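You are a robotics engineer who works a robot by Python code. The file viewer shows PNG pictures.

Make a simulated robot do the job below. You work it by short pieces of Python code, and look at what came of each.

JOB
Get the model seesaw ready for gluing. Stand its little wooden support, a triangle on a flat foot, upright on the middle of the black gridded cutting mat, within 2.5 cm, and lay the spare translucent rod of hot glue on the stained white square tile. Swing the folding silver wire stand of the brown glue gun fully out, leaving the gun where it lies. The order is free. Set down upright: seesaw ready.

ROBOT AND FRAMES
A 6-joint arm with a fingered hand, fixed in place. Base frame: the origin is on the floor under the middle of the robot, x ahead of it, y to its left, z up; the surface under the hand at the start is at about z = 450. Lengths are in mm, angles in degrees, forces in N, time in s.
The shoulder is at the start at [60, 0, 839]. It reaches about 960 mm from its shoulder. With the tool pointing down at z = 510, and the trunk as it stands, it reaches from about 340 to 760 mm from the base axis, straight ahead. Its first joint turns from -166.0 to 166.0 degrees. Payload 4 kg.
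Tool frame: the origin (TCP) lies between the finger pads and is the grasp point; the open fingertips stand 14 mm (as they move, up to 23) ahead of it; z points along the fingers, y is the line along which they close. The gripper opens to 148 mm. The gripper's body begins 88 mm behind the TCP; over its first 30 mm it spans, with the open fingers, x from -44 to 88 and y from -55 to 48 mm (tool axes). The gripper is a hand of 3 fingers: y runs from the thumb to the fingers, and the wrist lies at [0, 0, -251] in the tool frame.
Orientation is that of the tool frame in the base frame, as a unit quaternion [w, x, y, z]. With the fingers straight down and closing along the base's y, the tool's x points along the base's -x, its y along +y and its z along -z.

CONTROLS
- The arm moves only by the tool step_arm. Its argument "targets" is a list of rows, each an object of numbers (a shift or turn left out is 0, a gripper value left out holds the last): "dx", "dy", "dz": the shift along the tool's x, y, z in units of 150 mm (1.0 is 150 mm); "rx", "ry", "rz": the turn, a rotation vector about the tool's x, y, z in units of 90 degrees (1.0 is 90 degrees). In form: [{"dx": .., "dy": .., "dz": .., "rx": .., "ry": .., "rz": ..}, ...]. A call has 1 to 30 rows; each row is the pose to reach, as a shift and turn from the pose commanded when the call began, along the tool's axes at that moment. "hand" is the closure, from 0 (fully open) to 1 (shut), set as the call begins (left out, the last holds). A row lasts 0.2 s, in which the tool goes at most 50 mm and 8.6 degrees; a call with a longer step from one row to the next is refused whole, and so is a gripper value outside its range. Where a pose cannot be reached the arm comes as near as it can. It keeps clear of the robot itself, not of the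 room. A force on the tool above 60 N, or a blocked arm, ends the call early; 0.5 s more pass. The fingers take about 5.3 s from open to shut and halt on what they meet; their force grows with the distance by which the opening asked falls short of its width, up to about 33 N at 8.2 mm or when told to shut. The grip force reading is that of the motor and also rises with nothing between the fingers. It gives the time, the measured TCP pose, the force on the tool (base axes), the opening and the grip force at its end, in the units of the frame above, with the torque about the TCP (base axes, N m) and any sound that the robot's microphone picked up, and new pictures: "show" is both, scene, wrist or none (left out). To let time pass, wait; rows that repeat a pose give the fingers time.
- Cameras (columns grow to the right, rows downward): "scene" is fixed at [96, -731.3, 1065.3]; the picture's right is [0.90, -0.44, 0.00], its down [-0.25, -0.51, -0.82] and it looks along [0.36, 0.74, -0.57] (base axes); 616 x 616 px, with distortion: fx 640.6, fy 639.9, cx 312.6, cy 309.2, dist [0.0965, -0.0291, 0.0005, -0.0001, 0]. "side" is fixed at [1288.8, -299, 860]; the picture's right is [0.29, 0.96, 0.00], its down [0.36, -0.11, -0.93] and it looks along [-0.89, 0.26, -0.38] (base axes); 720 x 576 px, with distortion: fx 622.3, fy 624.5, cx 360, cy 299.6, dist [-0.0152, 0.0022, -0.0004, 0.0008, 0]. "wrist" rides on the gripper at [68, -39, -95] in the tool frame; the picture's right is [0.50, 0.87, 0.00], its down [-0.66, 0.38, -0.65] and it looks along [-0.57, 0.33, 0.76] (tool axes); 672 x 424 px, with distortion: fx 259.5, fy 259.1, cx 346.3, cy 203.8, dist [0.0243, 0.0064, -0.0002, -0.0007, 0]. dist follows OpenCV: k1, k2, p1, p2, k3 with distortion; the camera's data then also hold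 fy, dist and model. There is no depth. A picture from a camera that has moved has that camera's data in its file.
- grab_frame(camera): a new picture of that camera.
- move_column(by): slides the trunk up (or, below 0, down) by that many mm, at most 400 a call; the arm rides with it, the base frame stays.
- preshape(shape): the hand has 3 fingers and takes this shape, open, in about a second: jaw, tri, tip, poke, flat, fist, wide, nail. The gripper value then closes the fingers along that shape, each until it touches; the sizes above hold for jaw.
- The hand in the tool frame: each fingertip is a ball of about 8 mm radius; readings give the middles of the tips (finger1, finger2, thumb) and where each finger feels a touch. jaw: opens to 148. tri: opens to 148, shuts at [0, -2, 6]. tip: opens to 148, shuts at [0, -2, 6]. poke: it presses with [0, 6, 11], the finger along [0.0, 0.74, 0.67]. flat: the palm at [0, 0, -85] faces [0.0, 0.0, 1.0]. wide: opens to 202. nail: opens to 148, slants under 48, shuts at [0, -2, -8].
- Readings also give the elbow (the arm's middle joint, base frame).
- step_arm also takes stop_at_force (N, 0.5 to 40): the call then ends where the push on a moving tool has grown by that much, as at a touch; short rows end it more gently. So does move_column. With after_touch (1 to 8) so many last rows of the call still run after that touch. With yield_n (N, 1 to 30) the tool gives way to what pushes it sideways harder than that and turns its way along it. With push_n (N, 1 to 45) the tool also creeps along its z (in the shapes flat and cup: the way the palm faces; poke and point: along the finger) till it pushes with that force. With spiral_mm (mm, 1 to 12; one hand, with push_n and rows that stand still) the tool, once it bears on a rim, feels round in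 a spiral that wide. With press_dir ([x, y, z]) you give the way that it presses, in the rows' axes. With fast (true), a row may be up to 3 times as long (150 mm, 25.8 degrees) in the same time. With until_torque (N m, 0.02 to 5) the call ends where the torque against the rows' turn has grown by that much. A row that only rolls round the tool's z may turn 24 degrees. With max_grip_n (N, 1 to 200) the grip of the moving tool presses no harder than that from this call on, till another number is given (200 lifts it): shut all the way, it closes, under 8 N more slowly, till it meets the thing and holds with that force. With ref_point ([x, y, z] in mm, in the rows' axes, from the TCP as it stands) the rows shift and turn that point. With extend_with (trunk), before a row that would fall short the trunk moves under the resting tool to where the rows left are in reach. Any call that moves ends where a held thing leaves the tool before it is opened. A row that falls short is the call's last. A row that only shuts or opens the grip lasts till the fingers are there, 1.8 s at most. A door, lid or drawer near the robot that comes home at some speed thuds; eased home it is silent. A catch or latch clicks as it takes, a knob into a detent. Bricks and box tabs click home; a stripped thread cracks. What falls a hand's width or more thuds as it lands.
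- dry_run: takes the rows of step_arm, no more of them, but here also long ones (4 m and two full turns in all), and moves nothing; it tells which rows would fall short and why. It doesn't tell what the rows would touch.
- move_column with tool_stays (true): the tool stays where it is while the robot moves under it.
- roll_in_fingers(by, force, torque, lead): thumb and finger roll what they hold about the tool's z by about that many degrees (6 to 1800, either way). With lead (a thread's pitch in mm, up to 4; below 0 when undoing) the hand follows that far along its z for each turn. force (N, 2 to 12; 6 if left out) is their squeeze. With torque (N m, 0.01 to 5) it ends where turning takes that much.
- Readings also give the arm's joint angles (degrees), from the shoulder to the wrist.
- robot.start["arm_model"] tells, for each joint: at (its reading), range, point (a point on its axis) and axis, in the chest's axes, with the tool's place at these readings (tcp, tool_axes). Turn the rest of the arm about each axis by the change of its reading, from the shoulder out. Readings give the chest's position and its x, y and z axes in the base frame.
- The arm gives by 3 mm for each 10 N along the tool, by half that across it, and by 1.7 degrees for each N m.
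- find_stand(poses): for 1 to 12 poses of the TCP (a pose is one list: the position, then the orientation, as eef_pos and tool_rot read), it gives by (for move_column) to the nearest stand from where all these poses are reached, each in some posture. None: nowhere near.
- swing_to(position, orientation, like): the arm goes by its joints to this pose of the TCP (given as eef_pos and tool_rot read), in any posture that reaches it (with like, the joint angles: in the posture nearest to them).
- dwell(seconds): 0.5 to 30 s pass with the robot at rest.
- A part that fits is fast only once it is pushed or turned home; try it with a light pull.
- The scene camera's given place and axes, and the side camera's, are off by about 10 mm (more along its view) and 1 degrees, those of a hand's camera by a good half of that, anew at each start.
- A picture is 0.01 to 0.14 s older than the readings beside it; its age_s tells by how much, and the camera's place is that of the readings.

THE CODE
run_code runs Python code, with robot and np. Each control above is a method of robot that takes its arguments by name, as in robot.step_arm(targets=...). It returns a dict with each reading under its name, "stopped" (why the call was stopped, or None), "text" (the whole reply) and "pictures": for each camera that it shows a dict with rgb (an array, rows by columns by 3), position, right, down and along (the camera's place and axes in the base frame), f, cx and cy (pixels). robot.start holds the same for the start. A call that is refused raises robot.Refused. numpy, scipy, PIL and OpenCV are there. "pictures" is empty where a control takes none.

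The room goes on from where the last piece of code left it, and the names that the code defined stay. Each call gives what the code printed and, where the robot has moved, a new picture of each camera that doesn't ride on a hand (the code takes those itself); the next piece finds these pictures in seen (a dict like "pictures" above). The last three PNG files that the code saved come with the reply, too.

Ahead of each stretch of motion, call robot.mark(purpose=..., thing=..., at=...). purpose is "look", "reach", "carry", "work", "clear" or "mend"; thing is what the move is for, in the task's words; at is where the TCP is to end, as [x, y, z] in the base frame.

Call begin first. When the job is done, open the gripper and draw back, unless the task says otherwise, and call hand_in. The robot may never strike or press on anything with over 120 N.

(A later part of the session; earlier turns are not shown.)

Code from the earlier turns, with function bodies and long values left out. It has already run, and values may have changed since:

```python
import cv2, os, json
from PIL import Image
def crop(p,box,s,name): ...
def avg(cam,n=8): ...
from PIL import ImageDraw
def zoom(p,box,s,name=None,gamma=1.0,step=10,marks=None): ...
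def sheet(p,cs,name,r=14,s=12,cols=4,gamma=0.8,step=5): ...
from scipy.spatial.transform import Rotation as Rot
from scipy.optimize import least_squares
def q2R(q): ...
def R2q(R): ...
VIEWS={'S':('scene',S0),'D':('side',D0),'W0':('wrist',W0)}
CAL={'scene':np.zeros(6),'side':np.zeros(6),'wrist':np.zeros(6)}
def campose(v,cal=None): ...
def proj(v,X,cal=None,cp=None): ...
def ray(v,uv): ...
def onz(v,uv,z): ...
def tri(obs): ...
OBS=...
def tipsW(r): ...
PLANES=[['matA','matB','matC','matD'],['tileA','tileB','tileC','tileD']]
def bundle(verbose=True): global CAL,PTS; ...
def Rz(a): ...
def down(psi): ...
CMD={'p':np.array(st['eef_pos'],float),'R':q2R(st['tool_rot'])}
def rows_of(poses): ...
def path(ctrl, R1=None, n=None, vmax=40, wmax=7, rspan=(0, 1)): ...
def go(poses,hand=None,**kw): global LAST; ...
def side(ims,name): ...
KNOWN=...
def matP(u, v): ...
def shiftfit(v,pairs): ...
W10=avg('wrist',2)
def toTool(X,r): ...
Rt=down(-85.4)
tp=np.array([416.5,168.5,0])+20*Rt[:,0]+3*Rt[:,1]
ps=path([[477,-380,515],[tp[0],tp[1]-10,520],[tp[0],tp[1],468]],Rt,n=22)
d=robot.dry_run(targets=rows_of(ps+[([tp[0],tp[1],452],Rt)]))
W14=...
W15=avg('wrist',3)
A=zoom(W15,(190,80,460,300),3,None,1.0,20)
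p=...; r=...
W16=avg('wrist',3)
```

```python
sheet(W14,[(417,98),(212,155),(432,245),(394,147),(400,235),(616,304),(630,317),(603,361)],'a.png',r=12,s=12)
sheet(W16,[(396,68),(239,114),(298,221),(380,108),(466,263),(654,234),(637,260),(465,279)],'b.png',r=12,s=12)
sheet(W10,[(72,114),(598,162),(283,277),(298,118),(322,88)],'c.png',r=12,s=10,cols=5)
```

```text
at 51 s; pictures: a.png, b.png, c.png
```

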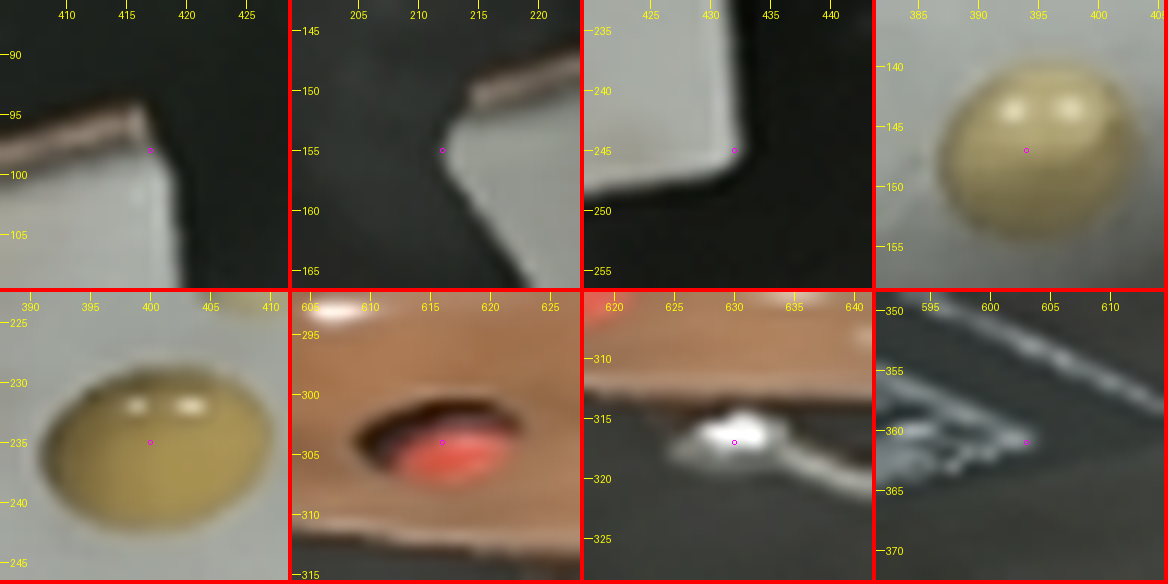

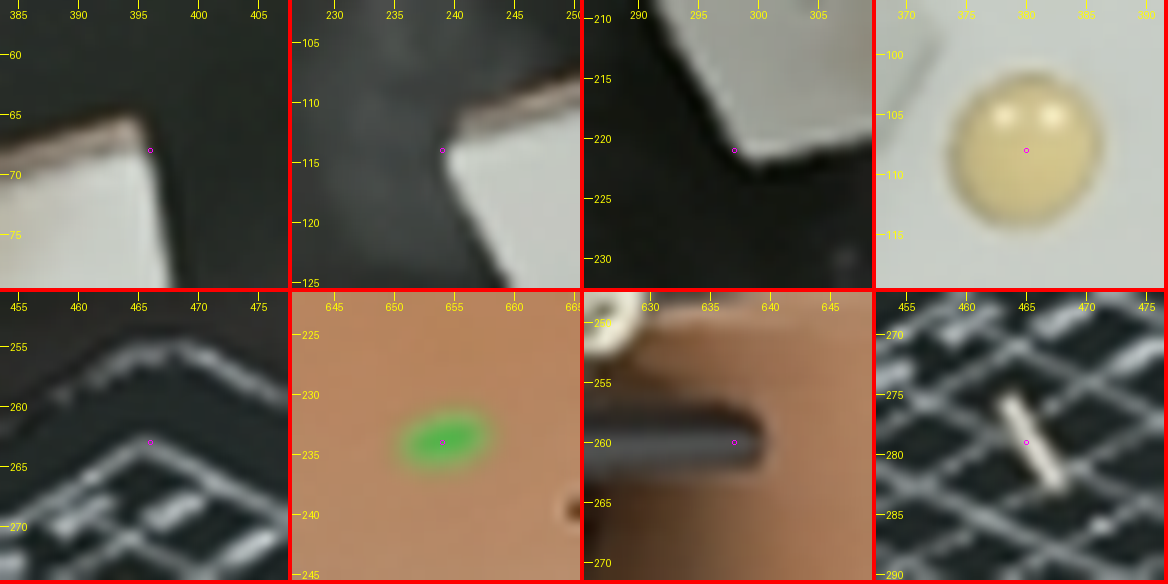

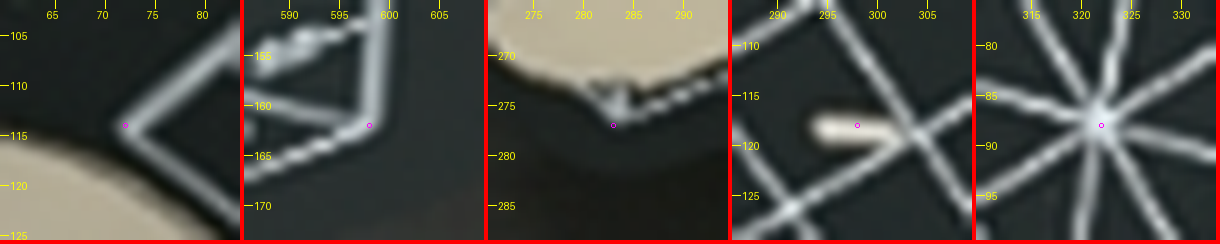

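```python
def add(v,d):
    for n,uv in d.items(): OBS.setdefault(n,{})[v]=uv
add('W14',{'tileD':(418.4,98.3),'tileC':(210.8,154.3),'tileA':(432.7,246.5),'drop2':(394.7,147.2),'drop':(400.5,235.6),'led':(616.5,304.8),'pivot':(629.8,317.3),'matB':(603.5,360.8)})
add('W16',{'tileD':(396,68),'tileC':(238.6,114),'tileB':(298.8,222),'drop2':(380,108),'matA':(465.5,263.1),'green':(654.3,233.7),'legtip':(638,260),'chip2':(465.5,279)})
add('W10',{'matD':(71.7,114.3),'matB':(598.3,162),'matC':(283.6,277),'chip3':(297.7,118.6),'matX':(321.8,87.9)})
add('W8',{'matD':(25.5,144.7),'matB':(643.3,196),'matC':(279.8,309.2),'matX':(322,115.5)})
add('W11',{'rod1':(382.7,61),'rod2':(315.3,175.7)})
add('W12',{'rod1':(372.7,120.7),'rod2':(296,238.5)})
add('W13',{'rod1':(377.3,143),'rod2':(289,268)})
add('W3',{'chip':(484,94),'matD':(285.5,228)})
KNOWN=[(X,{v:uv for v,uv in o.items() if v in 'SD'}) for X,o in KNOWN]
ZPRI={'rod1':(454.5,0.6),'rod2':(454.5,0.6),'foot2':(452.3,0.6),'tileA':(456.5,0.7),'matX':(453,0.7)}
PLANES[0].append('matX')
DV={}
def campose(v,cal=None,dv=None):
    cal=cal or CAL; dv=DV if dv is None else dv
    k,p=VIEWS[v]
    R=np.array([p['right'],p['down'],p['along']]).T
    c=cal[k]+dv.get(v,np.zeros(6))
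    return np.array(p['position'])+R@c[:3], R@Rot.from_rotvec(np.radians(c[3:])).as_matrix(), p
def bundle(verbose=True):
    global CAL,PTS,DV
    names=list(OBS); X0=np.array([tri(OBS[n])[0] for n in names])
    used=sorted({v for o in OBS.values() for v in o}); wv=[v for v in used if VIEWS[v][0]=='wrist']; m=18+6*len(wv)
    def res(x):
        cal={'scene':x[0:6],'side':x[6:12],'wrist':x[12:18]}; X=x[m:].reshape(-1,3); r=[]
        dv=dict(zip(wv,x[18:m].reshape(-1,6)))
        cps={v:campose(v,cal,dv) for v in used}
        for v in used:
            idx=[i for i,n in enumerate(names) if v in OBS[n]]
            r+=list(((proj(v,X[idx],cp=cps[v])-np.array([OBS[names[i]][v] for i in idx]))/(0.4 if v not in wv else 0.6)).ravel())
        for P,o in KNOWN:
            for v,uv in o.items(): r+=list((proj(v,P,cp=cps[v])-uv)/0.9)
        r+=list(x[0:6]/[7,7,12,.7,.7,.7])+list(x[6:12]/[7,7,12,.7,.7,.7])+list(x[12:18]/[4,4,6,.45,.45,.45])
        for v in wv: r+=list(dv[v]/[.7,.7,.7,.06,.06,.06])
        for pl in PLANES:
            z=np.array([X[names.index(n),2] for n in pl]); r+=list((z-z.mean())/0.2)
        for n,(z,s) in ZPRI.items(): r.append((X[names.index(n),2]-z)/s)
        for a,b,L in [('matA','matB',200),('matC','matD',200),('matB','matC',280),('matA','matD',280)]:
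            r.append((np.linalg.norm(X[names.index(a)]-X[names.index(b)])-L)/0.5)
        return np.array(r)
    s=least_squares(res,np.concatenate([CAL['scene'],CAL['side'],CAL['wrist'],np.zeros(m-18),X0.ravel()]),loss='soft_l1',f_scale=2)
    x=s.x; CAL={'scene':x[0:6],'side':x[6:12],'wrist':x[12:18]}; PTS=dict(zip(names,x[m:].reshape(-1,3))); DV=dict(zip(wv,x[18:m].reshape(-1,6)))
    sd=np.sqrt(np.diag(np.linalg.inv(s.jac.T@s.jac)))
    print(CAL,s.cost,len(s.fun)-len(x),sd[:18]); print({v:campose(v)[1]@d[:3] for v,d in DV.items()})
    if verbose:
        for i,n in enumerate(names): print(n,PTS[n],{v:list(np.round(proj(v,PTS[n])-uv,1).tolist()) for v,uv in OBS[n].items()})
bundle()
```

```text
{'scene': array([13.34,  0.46, -7.8 ,  0.49,  0.36, -0.38]), 'side': array([  6.69,  -2.57, -12.6 ,  -0.38,   0.26,   0.27]), 'wrist': array([-0.74,  2.  , -7.14, -0.1 , -0.32,  0.56])} 154.10757711131293 176 [2.03 1.98 1.56 0.11 0.11 0.09 1.8  1.74 1.18 0.11 0.1  0.06 0.61 0.68 0.51 0.11 0.1  0.08]
{'W0': array([-0.14,  0.49, -0.61]), 'W1': array([-0.39, -0.  , -0.03]), 'W10': array([ 0.49,  0.21, -0.89]), 'W11': array([-0.25,  1.15, -0.11]), 'W12': array([0.09, 0.01, 0.29]), 'W13': array([-0.17,  0.3 , -0.07]), 'W14': array([-0.29, -0.46,  0.23]), 'W16': array([ 0.32, -0.97,  0.51]), 'W3': array([-0.26, -0.26, -0.48]), 'W8': array([ 0.29, -0.46,  1.56])}
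tileA [492.88 175.85 455.55] {'S': [0.0, -0.2], 'D': [-0.5, -0.3], 'W0': [-0.2, 0.1], 'W14': [0.3, -0.2]}
tileB [427.9   98.68 455.47] {'S': [-0.2, 0.0], 'D': [0.1, -0.3], 'W16': [0.1, 0.5]}
tileC [351.84 164.29 455.52] {'S': [0.0, -0.3], 'D': [0.1, 0.3], 'W14': [-0.2, 0.0], 'W16': [-0.0, 0.1]}
tileD [416.74 240.42 455.63] {'S': [0.1, 0.1], 'D': [-0.7, 0.5], 'W0': [-0.4, -0.1], 'W14': [0.2, -0.0], 'W16': [0.1, -0.4]}
matA [599.82 140.18 453.47] {'S': [0.2, -0.1], 'D': [0.0, -0.0], 'W0': [0.1, -0.2], 'W16': [0.3, 0.2]}
matB [800.03 140.15 453.43] {'S': [-0.0, 0.2], 'D': [-0.1, -0.1], 'W0': [-0.3, 0.1], 'W14': [0.5, 0.6], 'W10': [-0.3, -0.3], 'W8': [0.1, -0.1]}
matC [ 800.63 -139.95  453.7 ] {'S': [0.2, -0.1], 'D': [0.2, 0.4], 'W1': [0.2, -0.4], 'W10': [-0.5, -0.8], 'W8': [-0.2, -0.3]}
matD [ 600.58 -139.71  453.45] {'S': [0.1, -0.6], 'D': [-0.1, 1.0], 'W1': [0.3, 0.1], 'W10': [-0.1, -0.3], 'W8': [-0.3, 0.4], 'W3': [0.1, -0.2]}
chip [569.13  22.67 451.42] {'S': [0.1, -0.1], 'D': [-0.0, -0.0], 'W0': [0.1, 0.2], 'W1': [0.1, -0.1], 'W3': [-0.2, -0.0]}
chip2 [622.48 121.4  454.06] {'S': [-0.3, 0.4], 'D': [-0.0, 0.0], 'W0': [-0.2, 0.0], 'W16': [0.5, 0.3]}
chip3 [679.95 -12.91 453.33] {'S': [-1.5, 1.0], 'D': [-1.0, -0.7], 'W0': [0.6, -2.6], 'W10': [22.2, 6.9]}
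spot [844.15 272.01 451.19] {'S': [0.1, -0.0], 'D': [-0.1, 0.0], 'W0': [0.3, 0.1]}
tcorner [322.32 280.79 448.95] {'S': [0.0, 0.1], 'D': [0.0, -0.1]}
drop [467.41 172.26 456.14] {'S': [0.0, -0.0], 'D': [-0.1, -0.1], 'W0': [-0.0, 0.1], 'W14': [-0.0, -0.1]}
drop2 [423.37 217.57 455.85] {'S': [-0.0, -0.1], 'D': [0.3, 0.1], 'W0': [-0.2, -0.0], 'W14': [-0.0, -0.0], 'W16': [-0.2, 0.0]}
nozzle [590.34 191.1  465.93] {'S': [0.1, 0.0], 'D': [-0.0, -0.0], 'W0': [0.1, 0.0]}
led [605.68 217.47 479.29] {'S': [-0.1, -0.3], 'D': [0.0, 0.1], 'W0': [0.1, 0.1], 'W14': [-0.1, 0.0]}
green [642.49 261.54 481.9 ] {'S': [0.2, -0.0], 'D': [0.0, -0.1], 'W0': [0.2, -0.1], 'W16': [-0.0, -0.0]}
pivot [628.07 214.67 480.  ] {'S': [-0.0, -0.0], 'D': [0.9, -0.3], 'W0': [0.3, 0.1], 'W14': [-0.7, 0.1]}
legtip [673.06 241.02 480.07] {'S': [-0.1, -0.2], 'D': [0.4, -0.1], 'W0': [0.3, 0.5], 'W16': [-0.7, 0.1]}
ruler [ 363.23 -242.7   452.27] {'S': [0.1, 0.1], 'D': [0.2, -0.2]}
ridge1 [517.69 -67.8  471.5 ] {'S': [0.1, -0.3], 'D': [-0.0, 0.2], 'W1': [-0.1, -0.1]}
ridge2 [526.46 -82.94 471.7 ] {'S': [-0.1, -0.1], 'D': [0.3, 0.2], 'W1': [-0.4, 0.1]}
foot1 [545.26 -71.85 451.35] {'S': [0.0, 0.1], 'D': [-0.2, -0.1], 'W1': [0.3, -0.0]}
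foot2 [511.52 -93.26 451.96] {'S': [0.1, -0.1], 'D': [0.4, -0.1], 'W1': [-0.4, 0.1]}
rod1 [ 466.82 -358.46  454.54] {'S': [0.2, 0.3], 'D': [-0.5, -0.2], 'W1': [0.1, 0.4], 'W11': [0.0, -0.6], 'W12': [0.1, -0.0], 'W13': [0.1, -0.1]}
rod2 [ 483.92 -456.44  454.09] {'S': [-0.1, -0.0], 'D': [0.2, -0.0], 'W11': [0.2, 0.3], 'W12': [-0.2, 0.2], 'W13': [-0.1, 0.0]}
foot3 [501.64 -77.24 452.07] {'S': [0.1, -0.1], 'W1': [-0.0, -0.1]}
foot4 [535.67 -56.47 451.24] {'D': [-0.1, 0.0], 'W1': [0.1, -0.0]}
matX [661.13   0.76 453.46] {'W10': [-0.3, -0.3], 'W8': [0.3, 0.3]}
at 51 s; pictures: none, as the robot has not moved
```

```python
del OBS['chip3']['W10']
robot.mark(purpose='reach',thing='wire stand of the glue gun',at=[663,246,494])
r=robot.preshape(shape='poke');print(r['text'])
ps=path([[470,200,555],[650,243,555],[663,246,522]],down(-165),n=18)
d=robot.dry_run(targets=rows_of(ps));print(d['text'])
side([zoom(avg('side',2),(425,190,555,320),5,None,0.6,20),zoom(avg('scene',2),(165,165,305,305),5,None,0.6,20)],'b.png')
```

```text
clock: 52.2
eef_pos: [418.1, 190.4, 515.9]
tool_rot: [-0.001, 0.677, 0.736, 0.0]
ft_force: [0.5, -0.2, -0.1]
moment: [0.01, -0.03, -0.01]
grip_width: 0.0
grasp_force: 0.1
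shape: poke
fingertips: [[14.1, 8.1, -29.2], [-15.4, 9.2, -29.5], [-0.1, 3.0, 4.9]]
joint angles: [-27.8, 48.6, 0.0, 122.3, -1.7, 10.6, 19.7]
elbow: [345.8, 148.8, 1070.8]
trunk travel left (down, up): [-270.0, 320.0]
chest position: [0.6, 1.3, 839.5]
chest axes: [[1.0, 0.0, -0.0005], [0.0, 1.0, -0.0009], [0.0005, 0.0009, 1.0]]
every row is in reach
fingertips at the last pose, as now bent (base frame): [[679.0, 241.0, 551.0], [650.0, 232.0, 552.0], [663.0, 242.0, 517.0]]
at 52 s; pictures: scene, side, b.png
```

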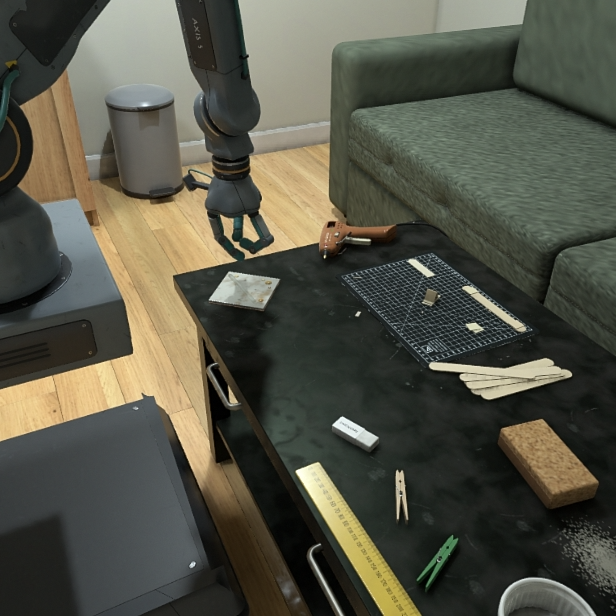

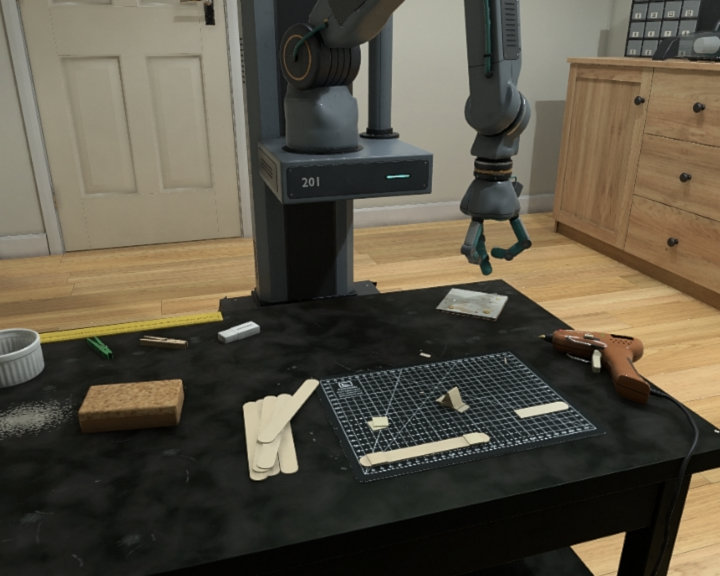

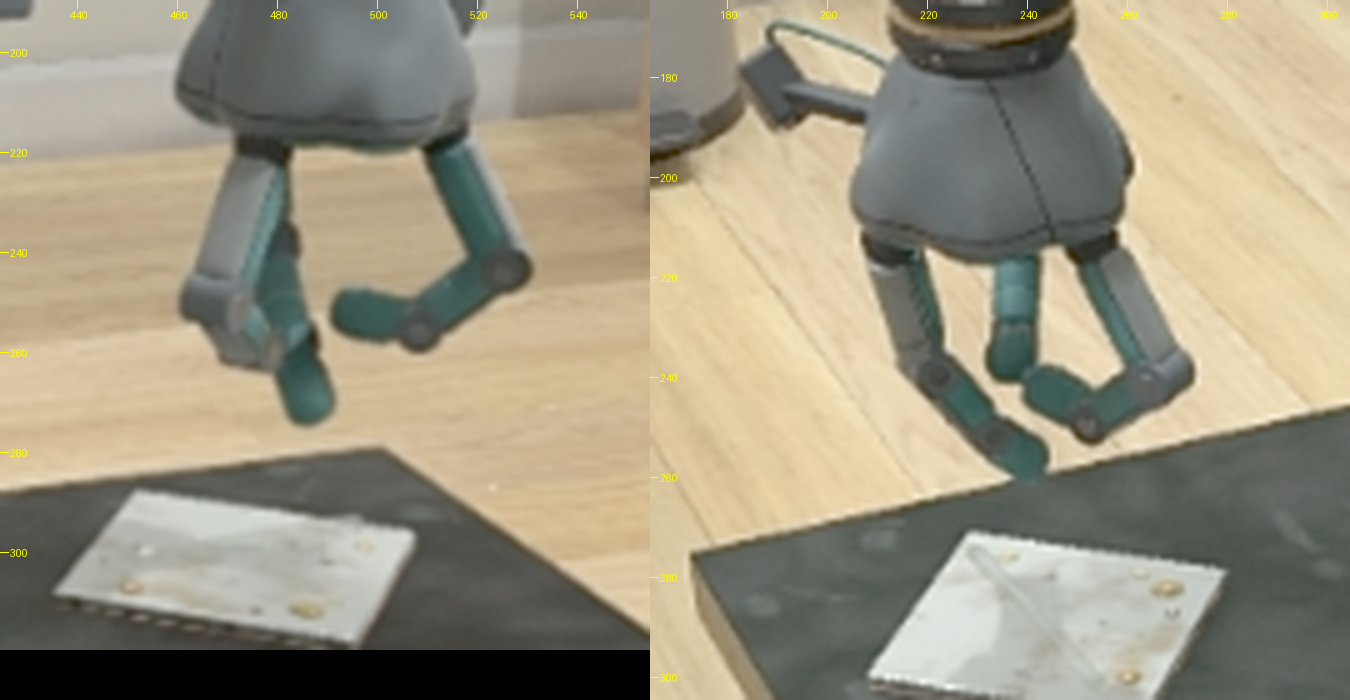

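```python
r=go(ps);R17=r
W17=avg('wrist',6);VIEWS['W17']=('wrist',W17)
G=['nozzle','led','green','pivot','legtip']
zoom(W17,(0,0,672,424),2,'a.png',0.8,50,marks=[proj('W17',PTS[n]) for n in PTS]+list(proj('W17',tipsW(r))))
zoom(W17,(280,100,420,240),8,'b.png',0.7,10)
S17=avg('scene',4);D17=avg('side',4)
side([zoom(D17,(530,285,660,410),6,None,0.6,10,marks=proj('D',tipsW(r))),zoom(S17,(305,180,405,280),7,None,0.6,10,marks=proj('S',tipsW(r)))],'c.png')
```

```text
clock: 56.5
eef_pos: [661.8, 246.1, 520.2]
tool_rot: [0.004, 0.992, 0.128, 0.001]
ft_force: [0.3, 0.1, -0.2]
moment: [-0.03, 0.0, 0.0]
grip_width: 0.0
grasp_force: 0.0
shape: poke
fingertips: [[15.9, 8.9, -32.0], [-16.4, 9.1, -32.6], [-0.4, 0.4, 5.8]]
joint angles: [-22.3, 70.2, 0.0, 58.0, -16.8, 60.6, 81.6]
elbow: [413.7, 147.4, 935.4]
joints allow a turn about the tool's z of: [90.0, -250.0]
trunk travel left (down, up): [-270.0, 320.0]
chest position: [1.0, 1.3, 839.5]
chest axes: [[1.0, 0.0, -0.0009], [0.0, 1.0, -0.001], [0.0009, 0.001, 1.0]]
cmd [663. 246. 522.] tips [[679.3, 241.8, 552.3], [648.1, 233.4, 552.9], [661.5, 245.6, 514.4]]
at 56 s; pictures: scene, side, a.png, b.png, c.png
```

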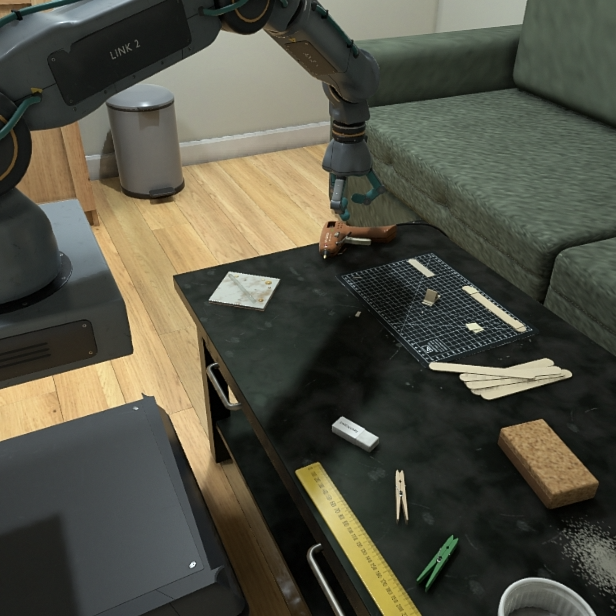

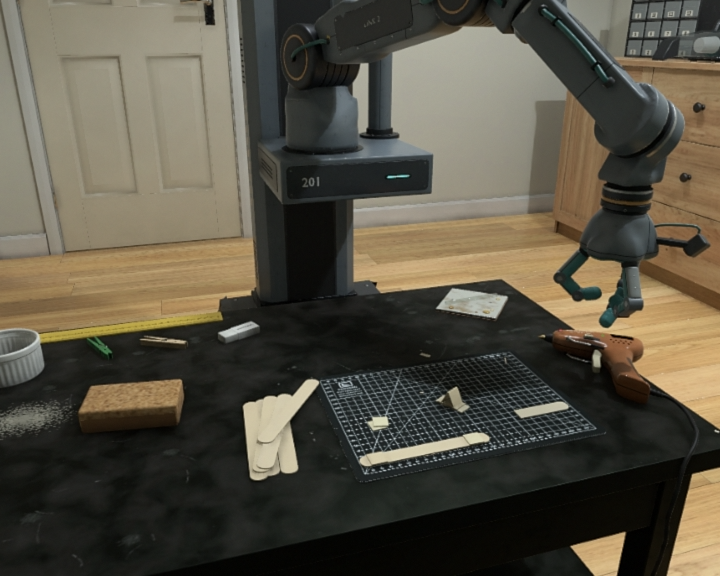

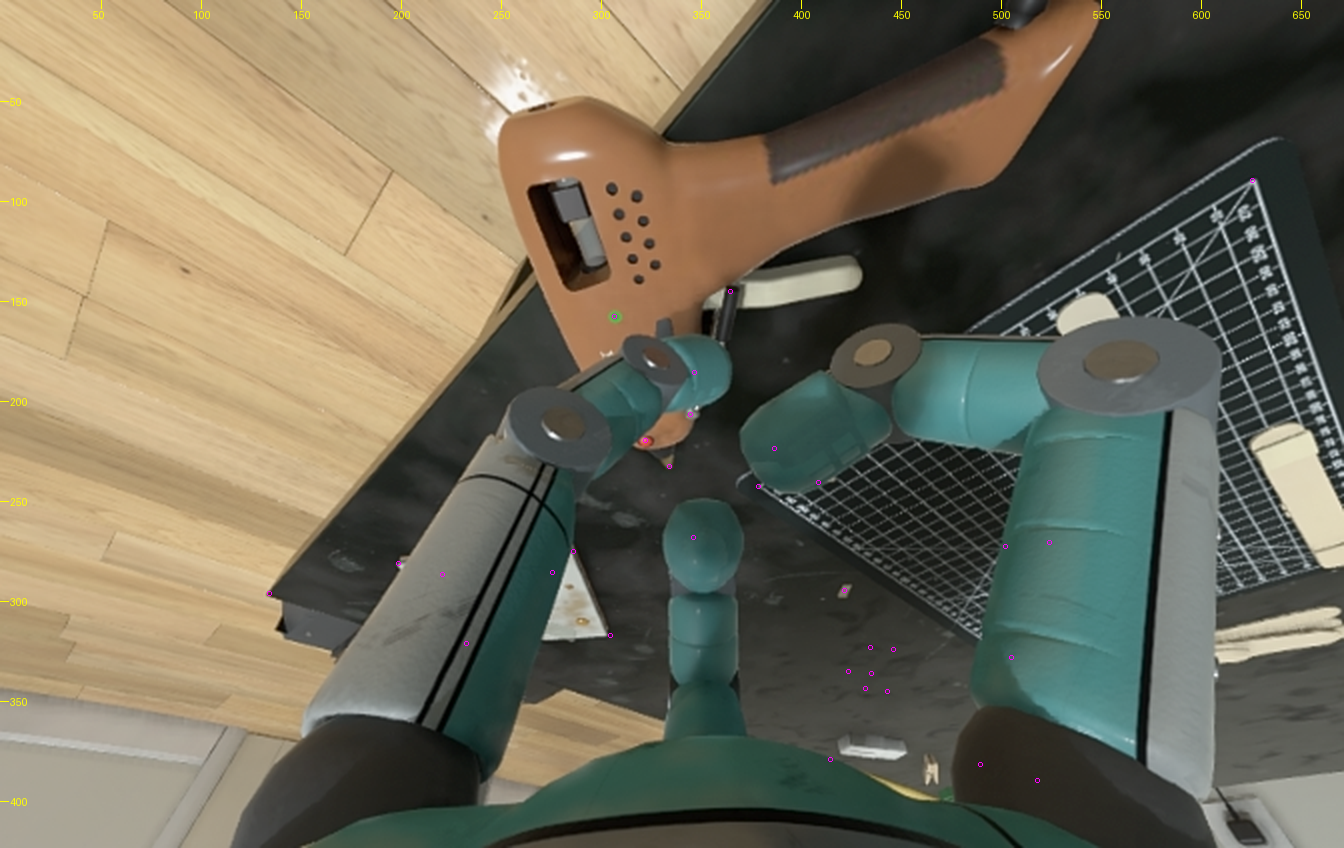

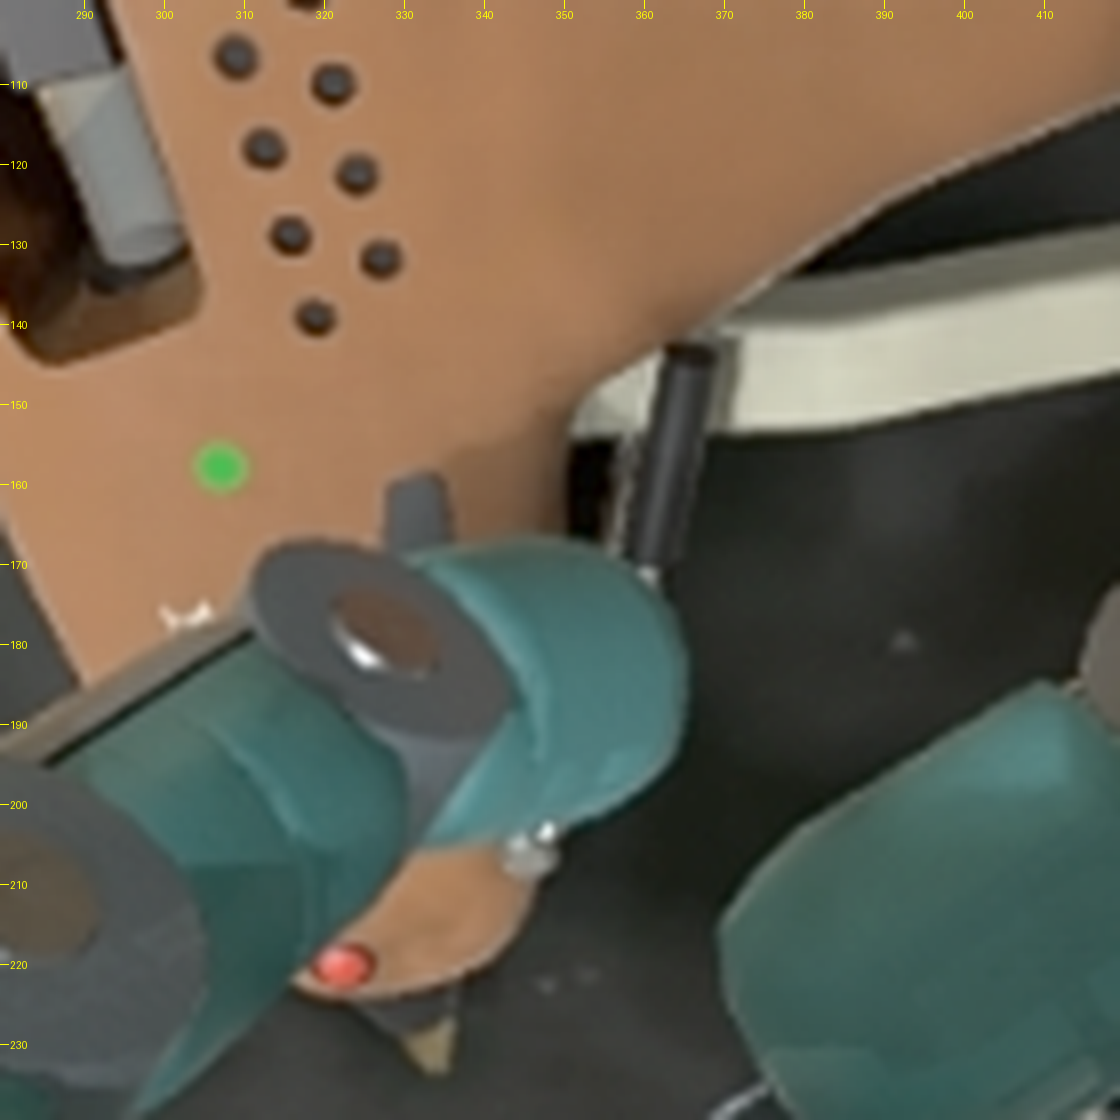

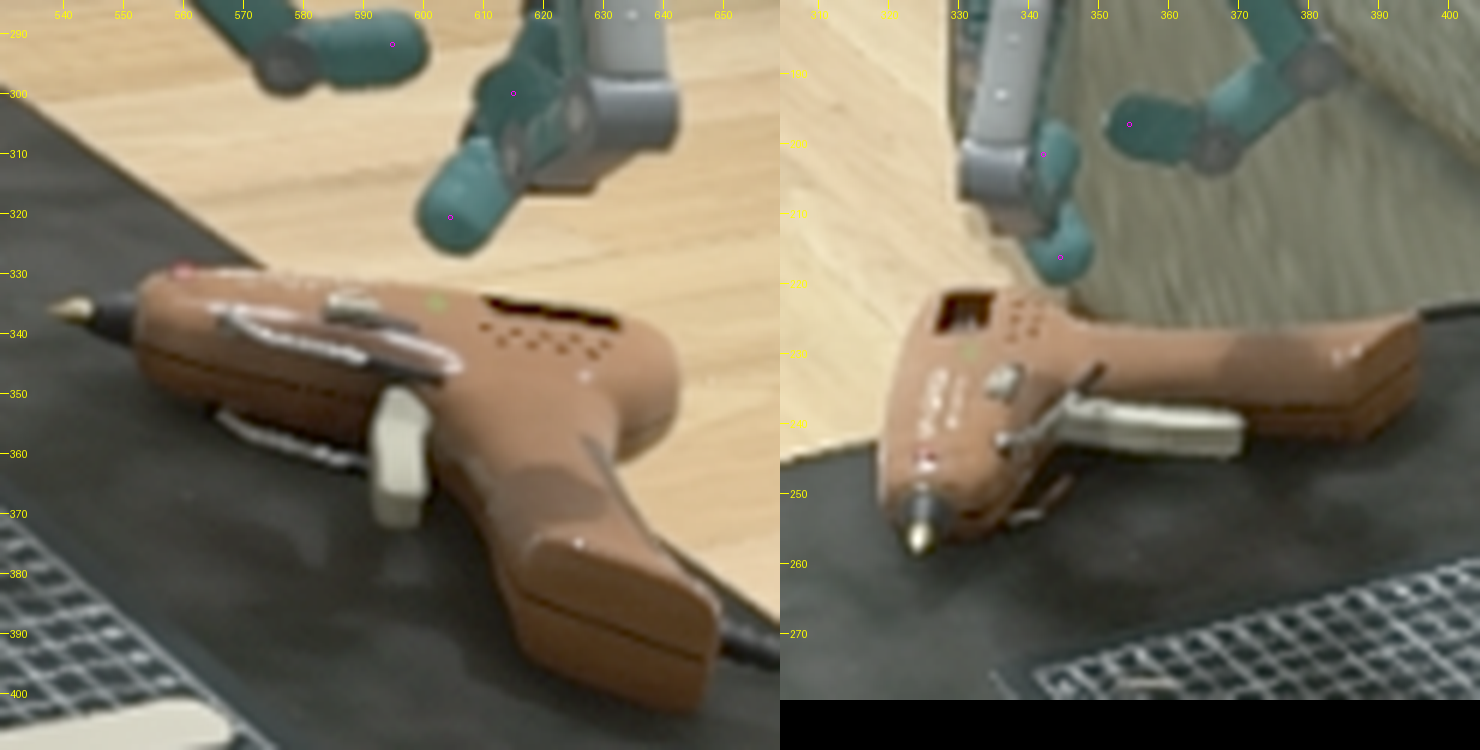

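```python
F={
'legtip':{'S':(350.3,232),'D':(603.3,347.6),'W0':(287,206.5),'W17':(365.7,144)},
'sleeve':{'S':(346.8,235.3),'D':(590.5,344.5),'W0':(284,198.8),'W17':(360.5,170.5)},
'pivot':{'S':(336.2,242.3),'D':(567,336.5),'W0':(281,179.5),'W17':(345.8,206.3),'W14':(629.8,317.3)},
'bend':{'S':(341,241.2),'D':(574,340.5),'W0':(279.7,186.5)},
'lowpiv':{'S':(337.5,253.5),'D':(566,353.5)},
'lowbend':{'S':(341.2,252.7),'D':(572,357)},
'switch':{'S':(336.3,233.5),'D':(588.5,334.7),'W0':(293.5,194)},
'slotend':{'D':(598.5,338.8),'W0':(297.3,200),'W17':(331,159.3)},
'trigend':{'S':(370.5,240),'D':(596,367),'W0':(263.5,207.5),'W17':(430.5,138)},
'green':{**OBS['green'],'W17':(307,157.8)},
'led':{**OBS['led'],'W17':(322.3,220)},
'nozzle':{**OBS['nozzle'],'W17':(334.3,233.5)},
'v1':{'D':(610.4,339),'W0':(304.8,206.3),'W17':(319,139.1)},
'v2':{'D':(613,341.5),'W0':(302.8,209),'W17':(327.1,131.7)},
'v8':{'D':(628.3,343.5),'W0':(309.4,216.7),'W17':(317.7,97.5)},
'v9':{'D':(630.3,341.9),'W0':(313.7,217),'W17':(305.3,93.7)},
}
GP={}
for n,o in F.items():
    GP[n],e=tri(o);print(n,GP[n],e.round(1))
def ortho(v,z,box=(580,720,150,300),s=6,gamma=0.75,marks=None,circles=None):
    xs=np.arange(box[0],box[1],1/s);ys=np.arange(box[3],box[2],-1/s)
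    X,Y=np.meshgrid(xs,ys);uv=proj(v,np.stack([X,Y,np.full_like(X,z)],-1)).astype(np.float32)
    a=cv2.remap(VIEWS[v][1]['rgb'],uv[...,0],uv[...,1],cv2.INTER_CUBIC)
    im=Image.fromarray((255*(a/255.)**gamma).astype(np.uint8));d=ImageDraw.Draw(im)
    for x in range(box[0],box[1],10):
        d.text(((x-box[0])*s-8,0),str(x),fill=(255,255,0))
        for y in range(box[2],box[3],10): d.point(((x-box[0])*s,(box[3]-y)*s),fill=(255,255,0))
    for y in range(box[2],box[3],10): d.text((0,(box[3]-y)*s-5),str(y),fill=(255,255,0))
    for m in (marks or []):
        X=(m[0]-box[0])*s;Y=(box[3]-m[1])*s;d.ellipse([X-2,Y-2,X+2,Y+2],outline=(255,0,255))
    for m in (circles or []):
        X=(m[0]-box[0])*s;Y=(box[3]-m[1])*s;q=7.7*s;d.ellipse([X-q,Y-q,X+q,Y+q],outline=(0,255,255))
    return im
side([ortho('W17',480,(590,700,180,290),marks=list(GP.values())),ortho('W0',480,(590,700,180,290),marks=list(GP.values()))],'a.png')
zoom(W16,(570,200,672,300),10,'b.png',0.7,10)
```

```text
legtip [673.64 240.82 479.56] [ 0.2  0.1  0.2  0.4  0.1  0.2 -0.1  0.2]
sleeve [659.02 230.07 480.76] [-0.2  0.  -0.2 -0.8 -0.3 -0.4  0.1 -0.5]
pivot [628.71 214.65 479.85] [ 0.3 -0.   0.7 -0.   0.1  0.4 -0.4  0.  -0.4  0.2]
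bend [640.82 216.98 479.04] [ 0.5 -0.3  0.1 -0.1  0.2 -0.5]
lowpiv [631.49 213.83 454.57] [ 0.1  0.2  0.1 -0.1]
lowbend [641.23 217.11 453.05] [-0.  -0.1 -0.1  0.1]
switch [640.88 239.32 484.51] [-0.1 -0.1 -0.2  0.1  0.   0.2]
slotend [651.66 249.42 481.08] [ 0.4  0.5  0.1  0.1 -0.   0.3]
trigend [702.24 209.84 470.22] [ 0.1  0.1  0.2  0.1  0.1 -0.  -0.   0.1]
green [642.66 261.45 481.9 ] [ 0.3 -0.   0.  -0.   0.1 -0.1 -0.1  0.1 -0.1 -0. ]
led [605.71 217.47 479.3 ] [-0.  -0.3  0.   0.1  0.1  0.1 -0.1  0.  -0.  -0. ]
nozzle [590.1  190.98 466.27] [-0.  -0.1 -0.1 -0.3  0.  -0.1  0.1 -0.2]
v1 [657.47 264.12 481.78] [ 0.2  0.3 -0.1  0.1 -0.1  0.1]
v2 [664.17 263.61 481.37] [ 0.3  0.1 -0.  -0.1 -0.   0.1]
v8 [675.18 279.91 481.02] [ 0.2  0.2  0.   0.1 -0.   0.1]
v9 [672.16 285.86 481.15] [ 0.3  0.2 -0.2 -0.  -0.1  0.1]
at 56 s; pictures: a.png, b.png
```

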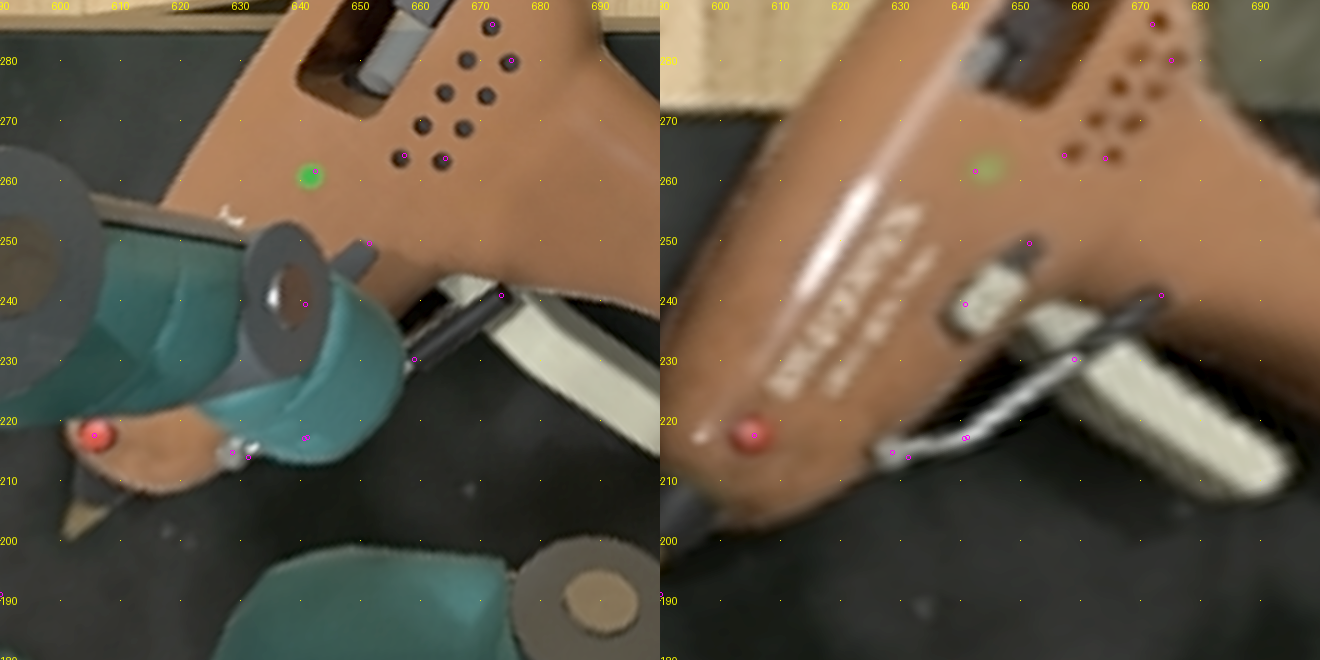

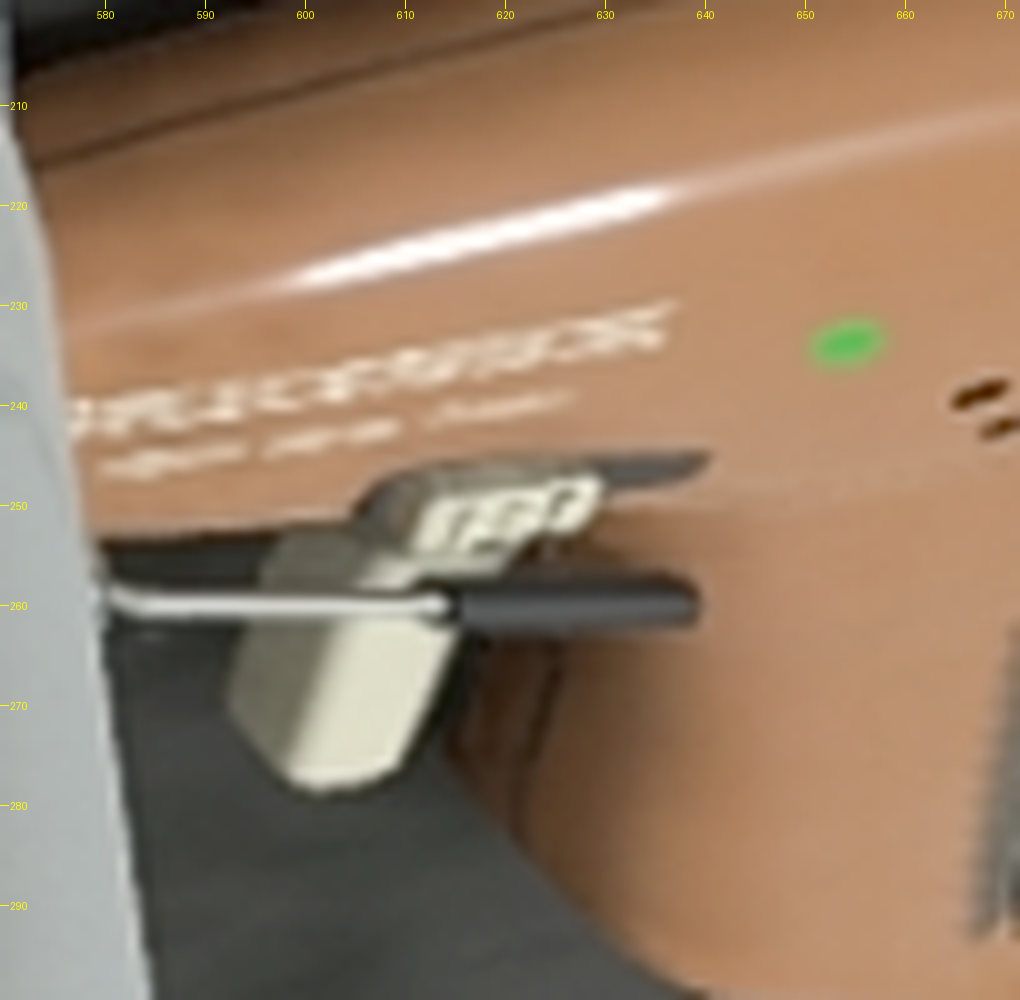

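```python
TIP=np.array([0,1.0,5.6]);PV=np.array([629,214.5,0])
def tcp_for(ball,R): return np.array(ball)-R@TIP
def ballAt(a,rad,z): return PV+[rad*np.cos(np.radians(a)),rad*np.sin(np.radians(a)),z]
Rg=down(-165)
ps=[(tcp_for(ballAt(41.8,43,z),Rg)+[0.7,0,0],Rg) for z in [512,507,502,497,493,490.5,489,488,487,486.3]]
robot.mark(purpose='reach',thing='wire stand of the glue gun',at=list(map(float,ps[-1][0])))
r=go(ps,stop_at_force=1.5);R18=r
def look(tag,r):
    w=avg('wrist',4);VIEWS[tag]=('wrist',w);VIEWS[tag+'S']=('scene',avg('scene',4));VIEWS[tag+'D']=('side',avg('side',4))
    m=[GP[n] for n in ['green','v1','v2','v8','v9','led','nozzle','pivot','legtip','trigend']]+[tipsW(r)[2]]
    zoom(w,(230,80,500,290),5,'a.png',0.7,20,marks=proj(tag,m))
    side([zoom(VIEWS[tag+'D'][1],(520,295,660,410),6,None,0.6,10,marks=proj('D',m)),zoom(VIEWS[tag+'S'][1],(305,190,405,290),7,None,0.6,10,marks=proj('S',m))],'b.png')
look('W18',r)
```

```text
clock: 58.6
eef_pos: [661.3, 242.7, 492.3]
tool_rot: [0.003, 0.992, 0.127, 0.001]
ft_force: [0.3, -0.5, 0.4]
moment: [-0.01, 0.0, 0.02]
grip_width: 0.0
grasp_force: 0.0
shape: poke
fingertips: [[15.9, 8.9, -32.0], [-16.4, 9.1, -32.6], [-0.4, 0.4, 5.8]]
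touch: [-, -, [-4.8, -0.1, 14.4]]
joint angles: [-22.2, 72.9, 0.0, 57.6, -16.0, 57.8, 82.3]
elbow: [415.7, 146.0, 919.7]
joints allow a turn about the tool's z of: [90.0, -250.0]
trunk travel left (down, up): [-270.0, 320.0]
chest position: [1.0, 1.3, 839.5]
chest axes: [[1.0, 0.0, -0.0009], [0.0, 1.0, -0.001], [0.0009, 0.001, 1.0]]
cmd [661.5  244.13 491.9 ] tips [[678.8, 238.3, 524.4], [647.6, 229.9, 524.9], [661.0, 242.2, 486.5]]
at 59 s; pictures: scene, side, a.png, b.png
```

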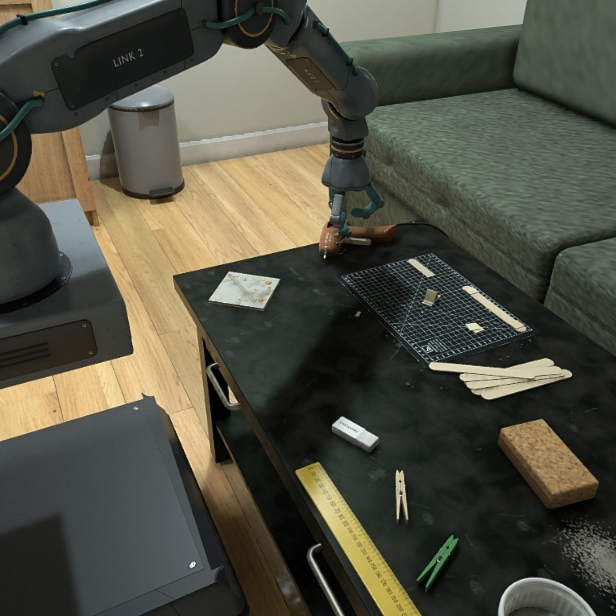

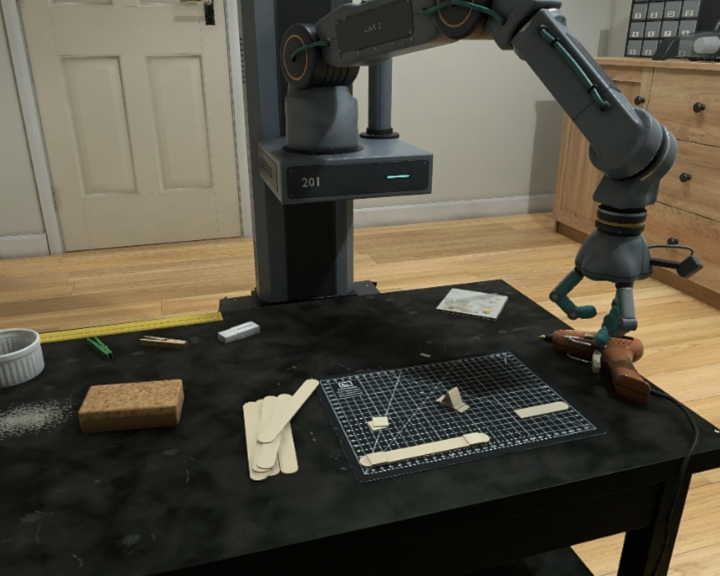

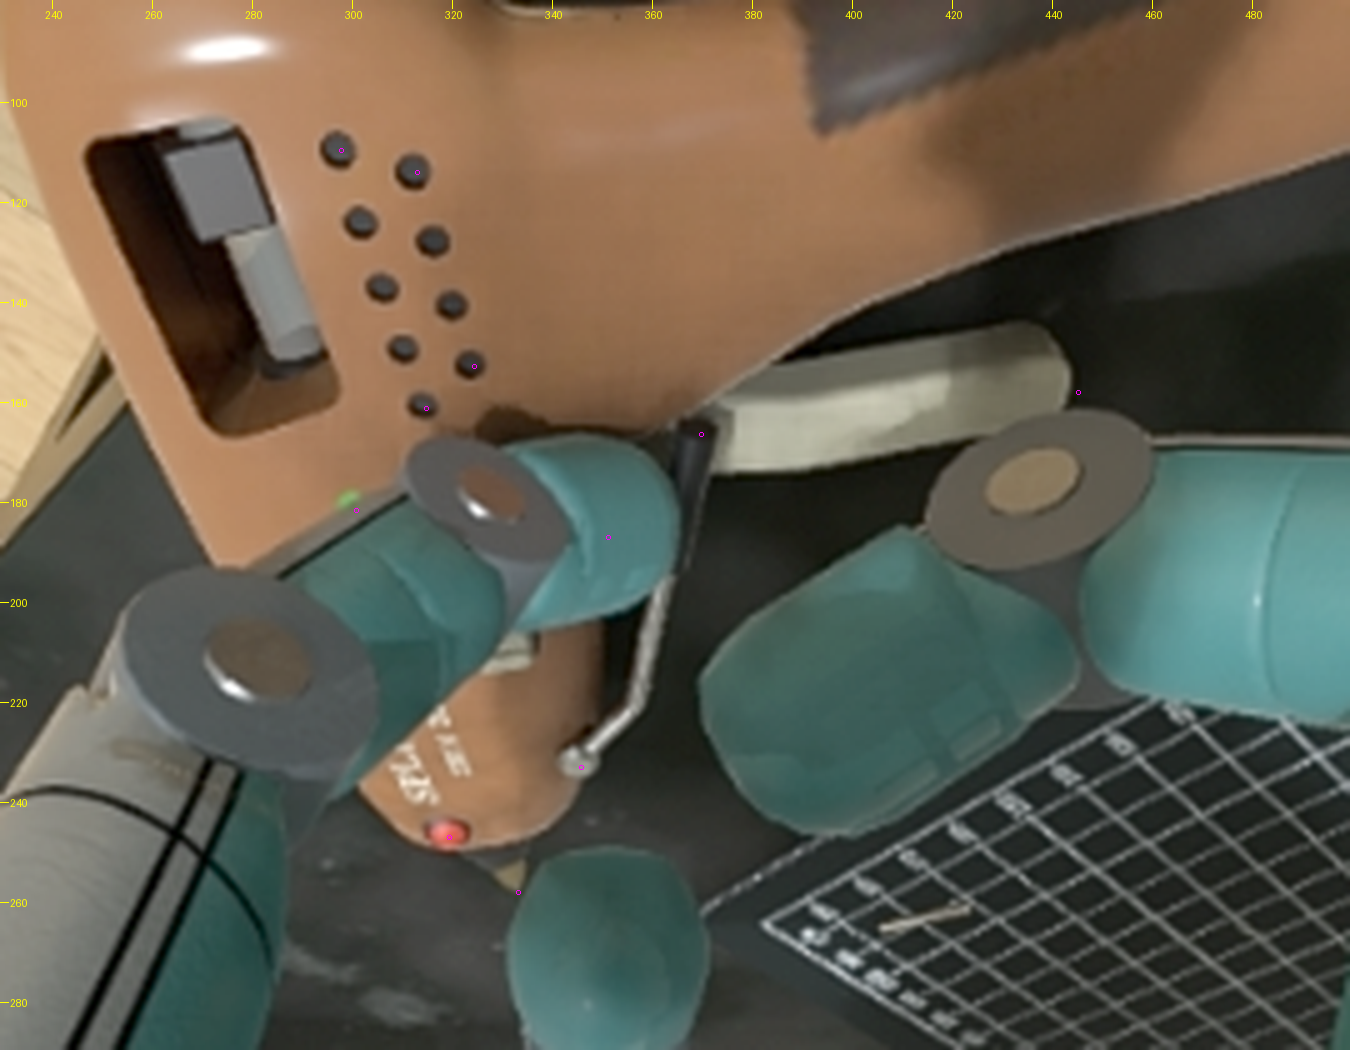

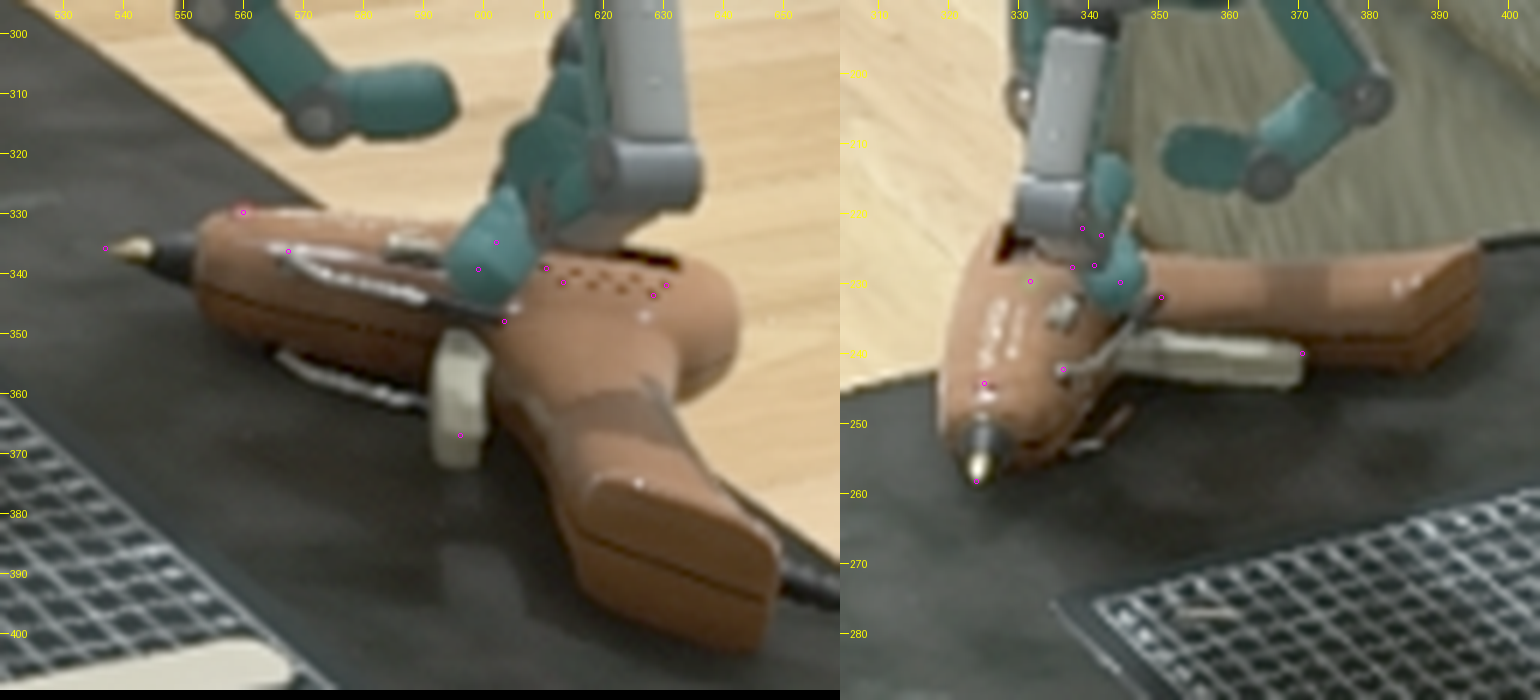

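```python
seq=[(39,43.3,486.2),(35.5,43.6,485.8),(31,44,485.1),(26,44,484.2),(21,44,483.3),(16,44,482.6),(12,44,482.3)]
ps=[(tcp_for(ballAt(*s),Rg)+[0.7,0,0],Rg) for s in seq]
robot.mark(purpose='work',thing='wire stand of the glue gun',at=list(map(float,ps[-1][0])))
r=go(ps,stop_at_force=3);R19=r
look('W19',r)
```

```text
clock: 60.5
eef_pos: [673.8, 223.7, 487.3]
tool_rot: [0.003, 0.992, 0.127, 0.001]
ft_force: [-0.3, 0.6, -0.9]
moment: [0.01, -0.01, -0.02]
grip_width: 0.0
grasp_force: 0.0
shape: poke
fingertips: [[15.9, 8.9, -32.0], [-16.4, 9.1, -32.6], [-0.4, 0.4, 5.8]]
touch: [-, -, [0.1, 6.8, 8.0]]
joint angles: [-20.2, 74.1, 0.0, 55.8, -16.2, 58.5, 80.1]
elbow: [425.3, 135.4, 905.0]
joints allow a turn about the tool's z of: [90.0, -250.0]
trunk travel left (down, up): [-270.0, 320.0]
chest position: [1.0, 1.3, 839.5]
chest axes: [[1.0, 0.0, -0.001], [0.0, 1.0, -0.0009], [0.001, 0.0009, 1.0]]
cmd [672.48 224.61 487.9 ] tips [[691.3, 219.3, 519.4], [660.1, 210.9, 519.9], [673.5, 223.2, 481.5]]
at 60 s; pictures: scene, side, a.png, b.png
```

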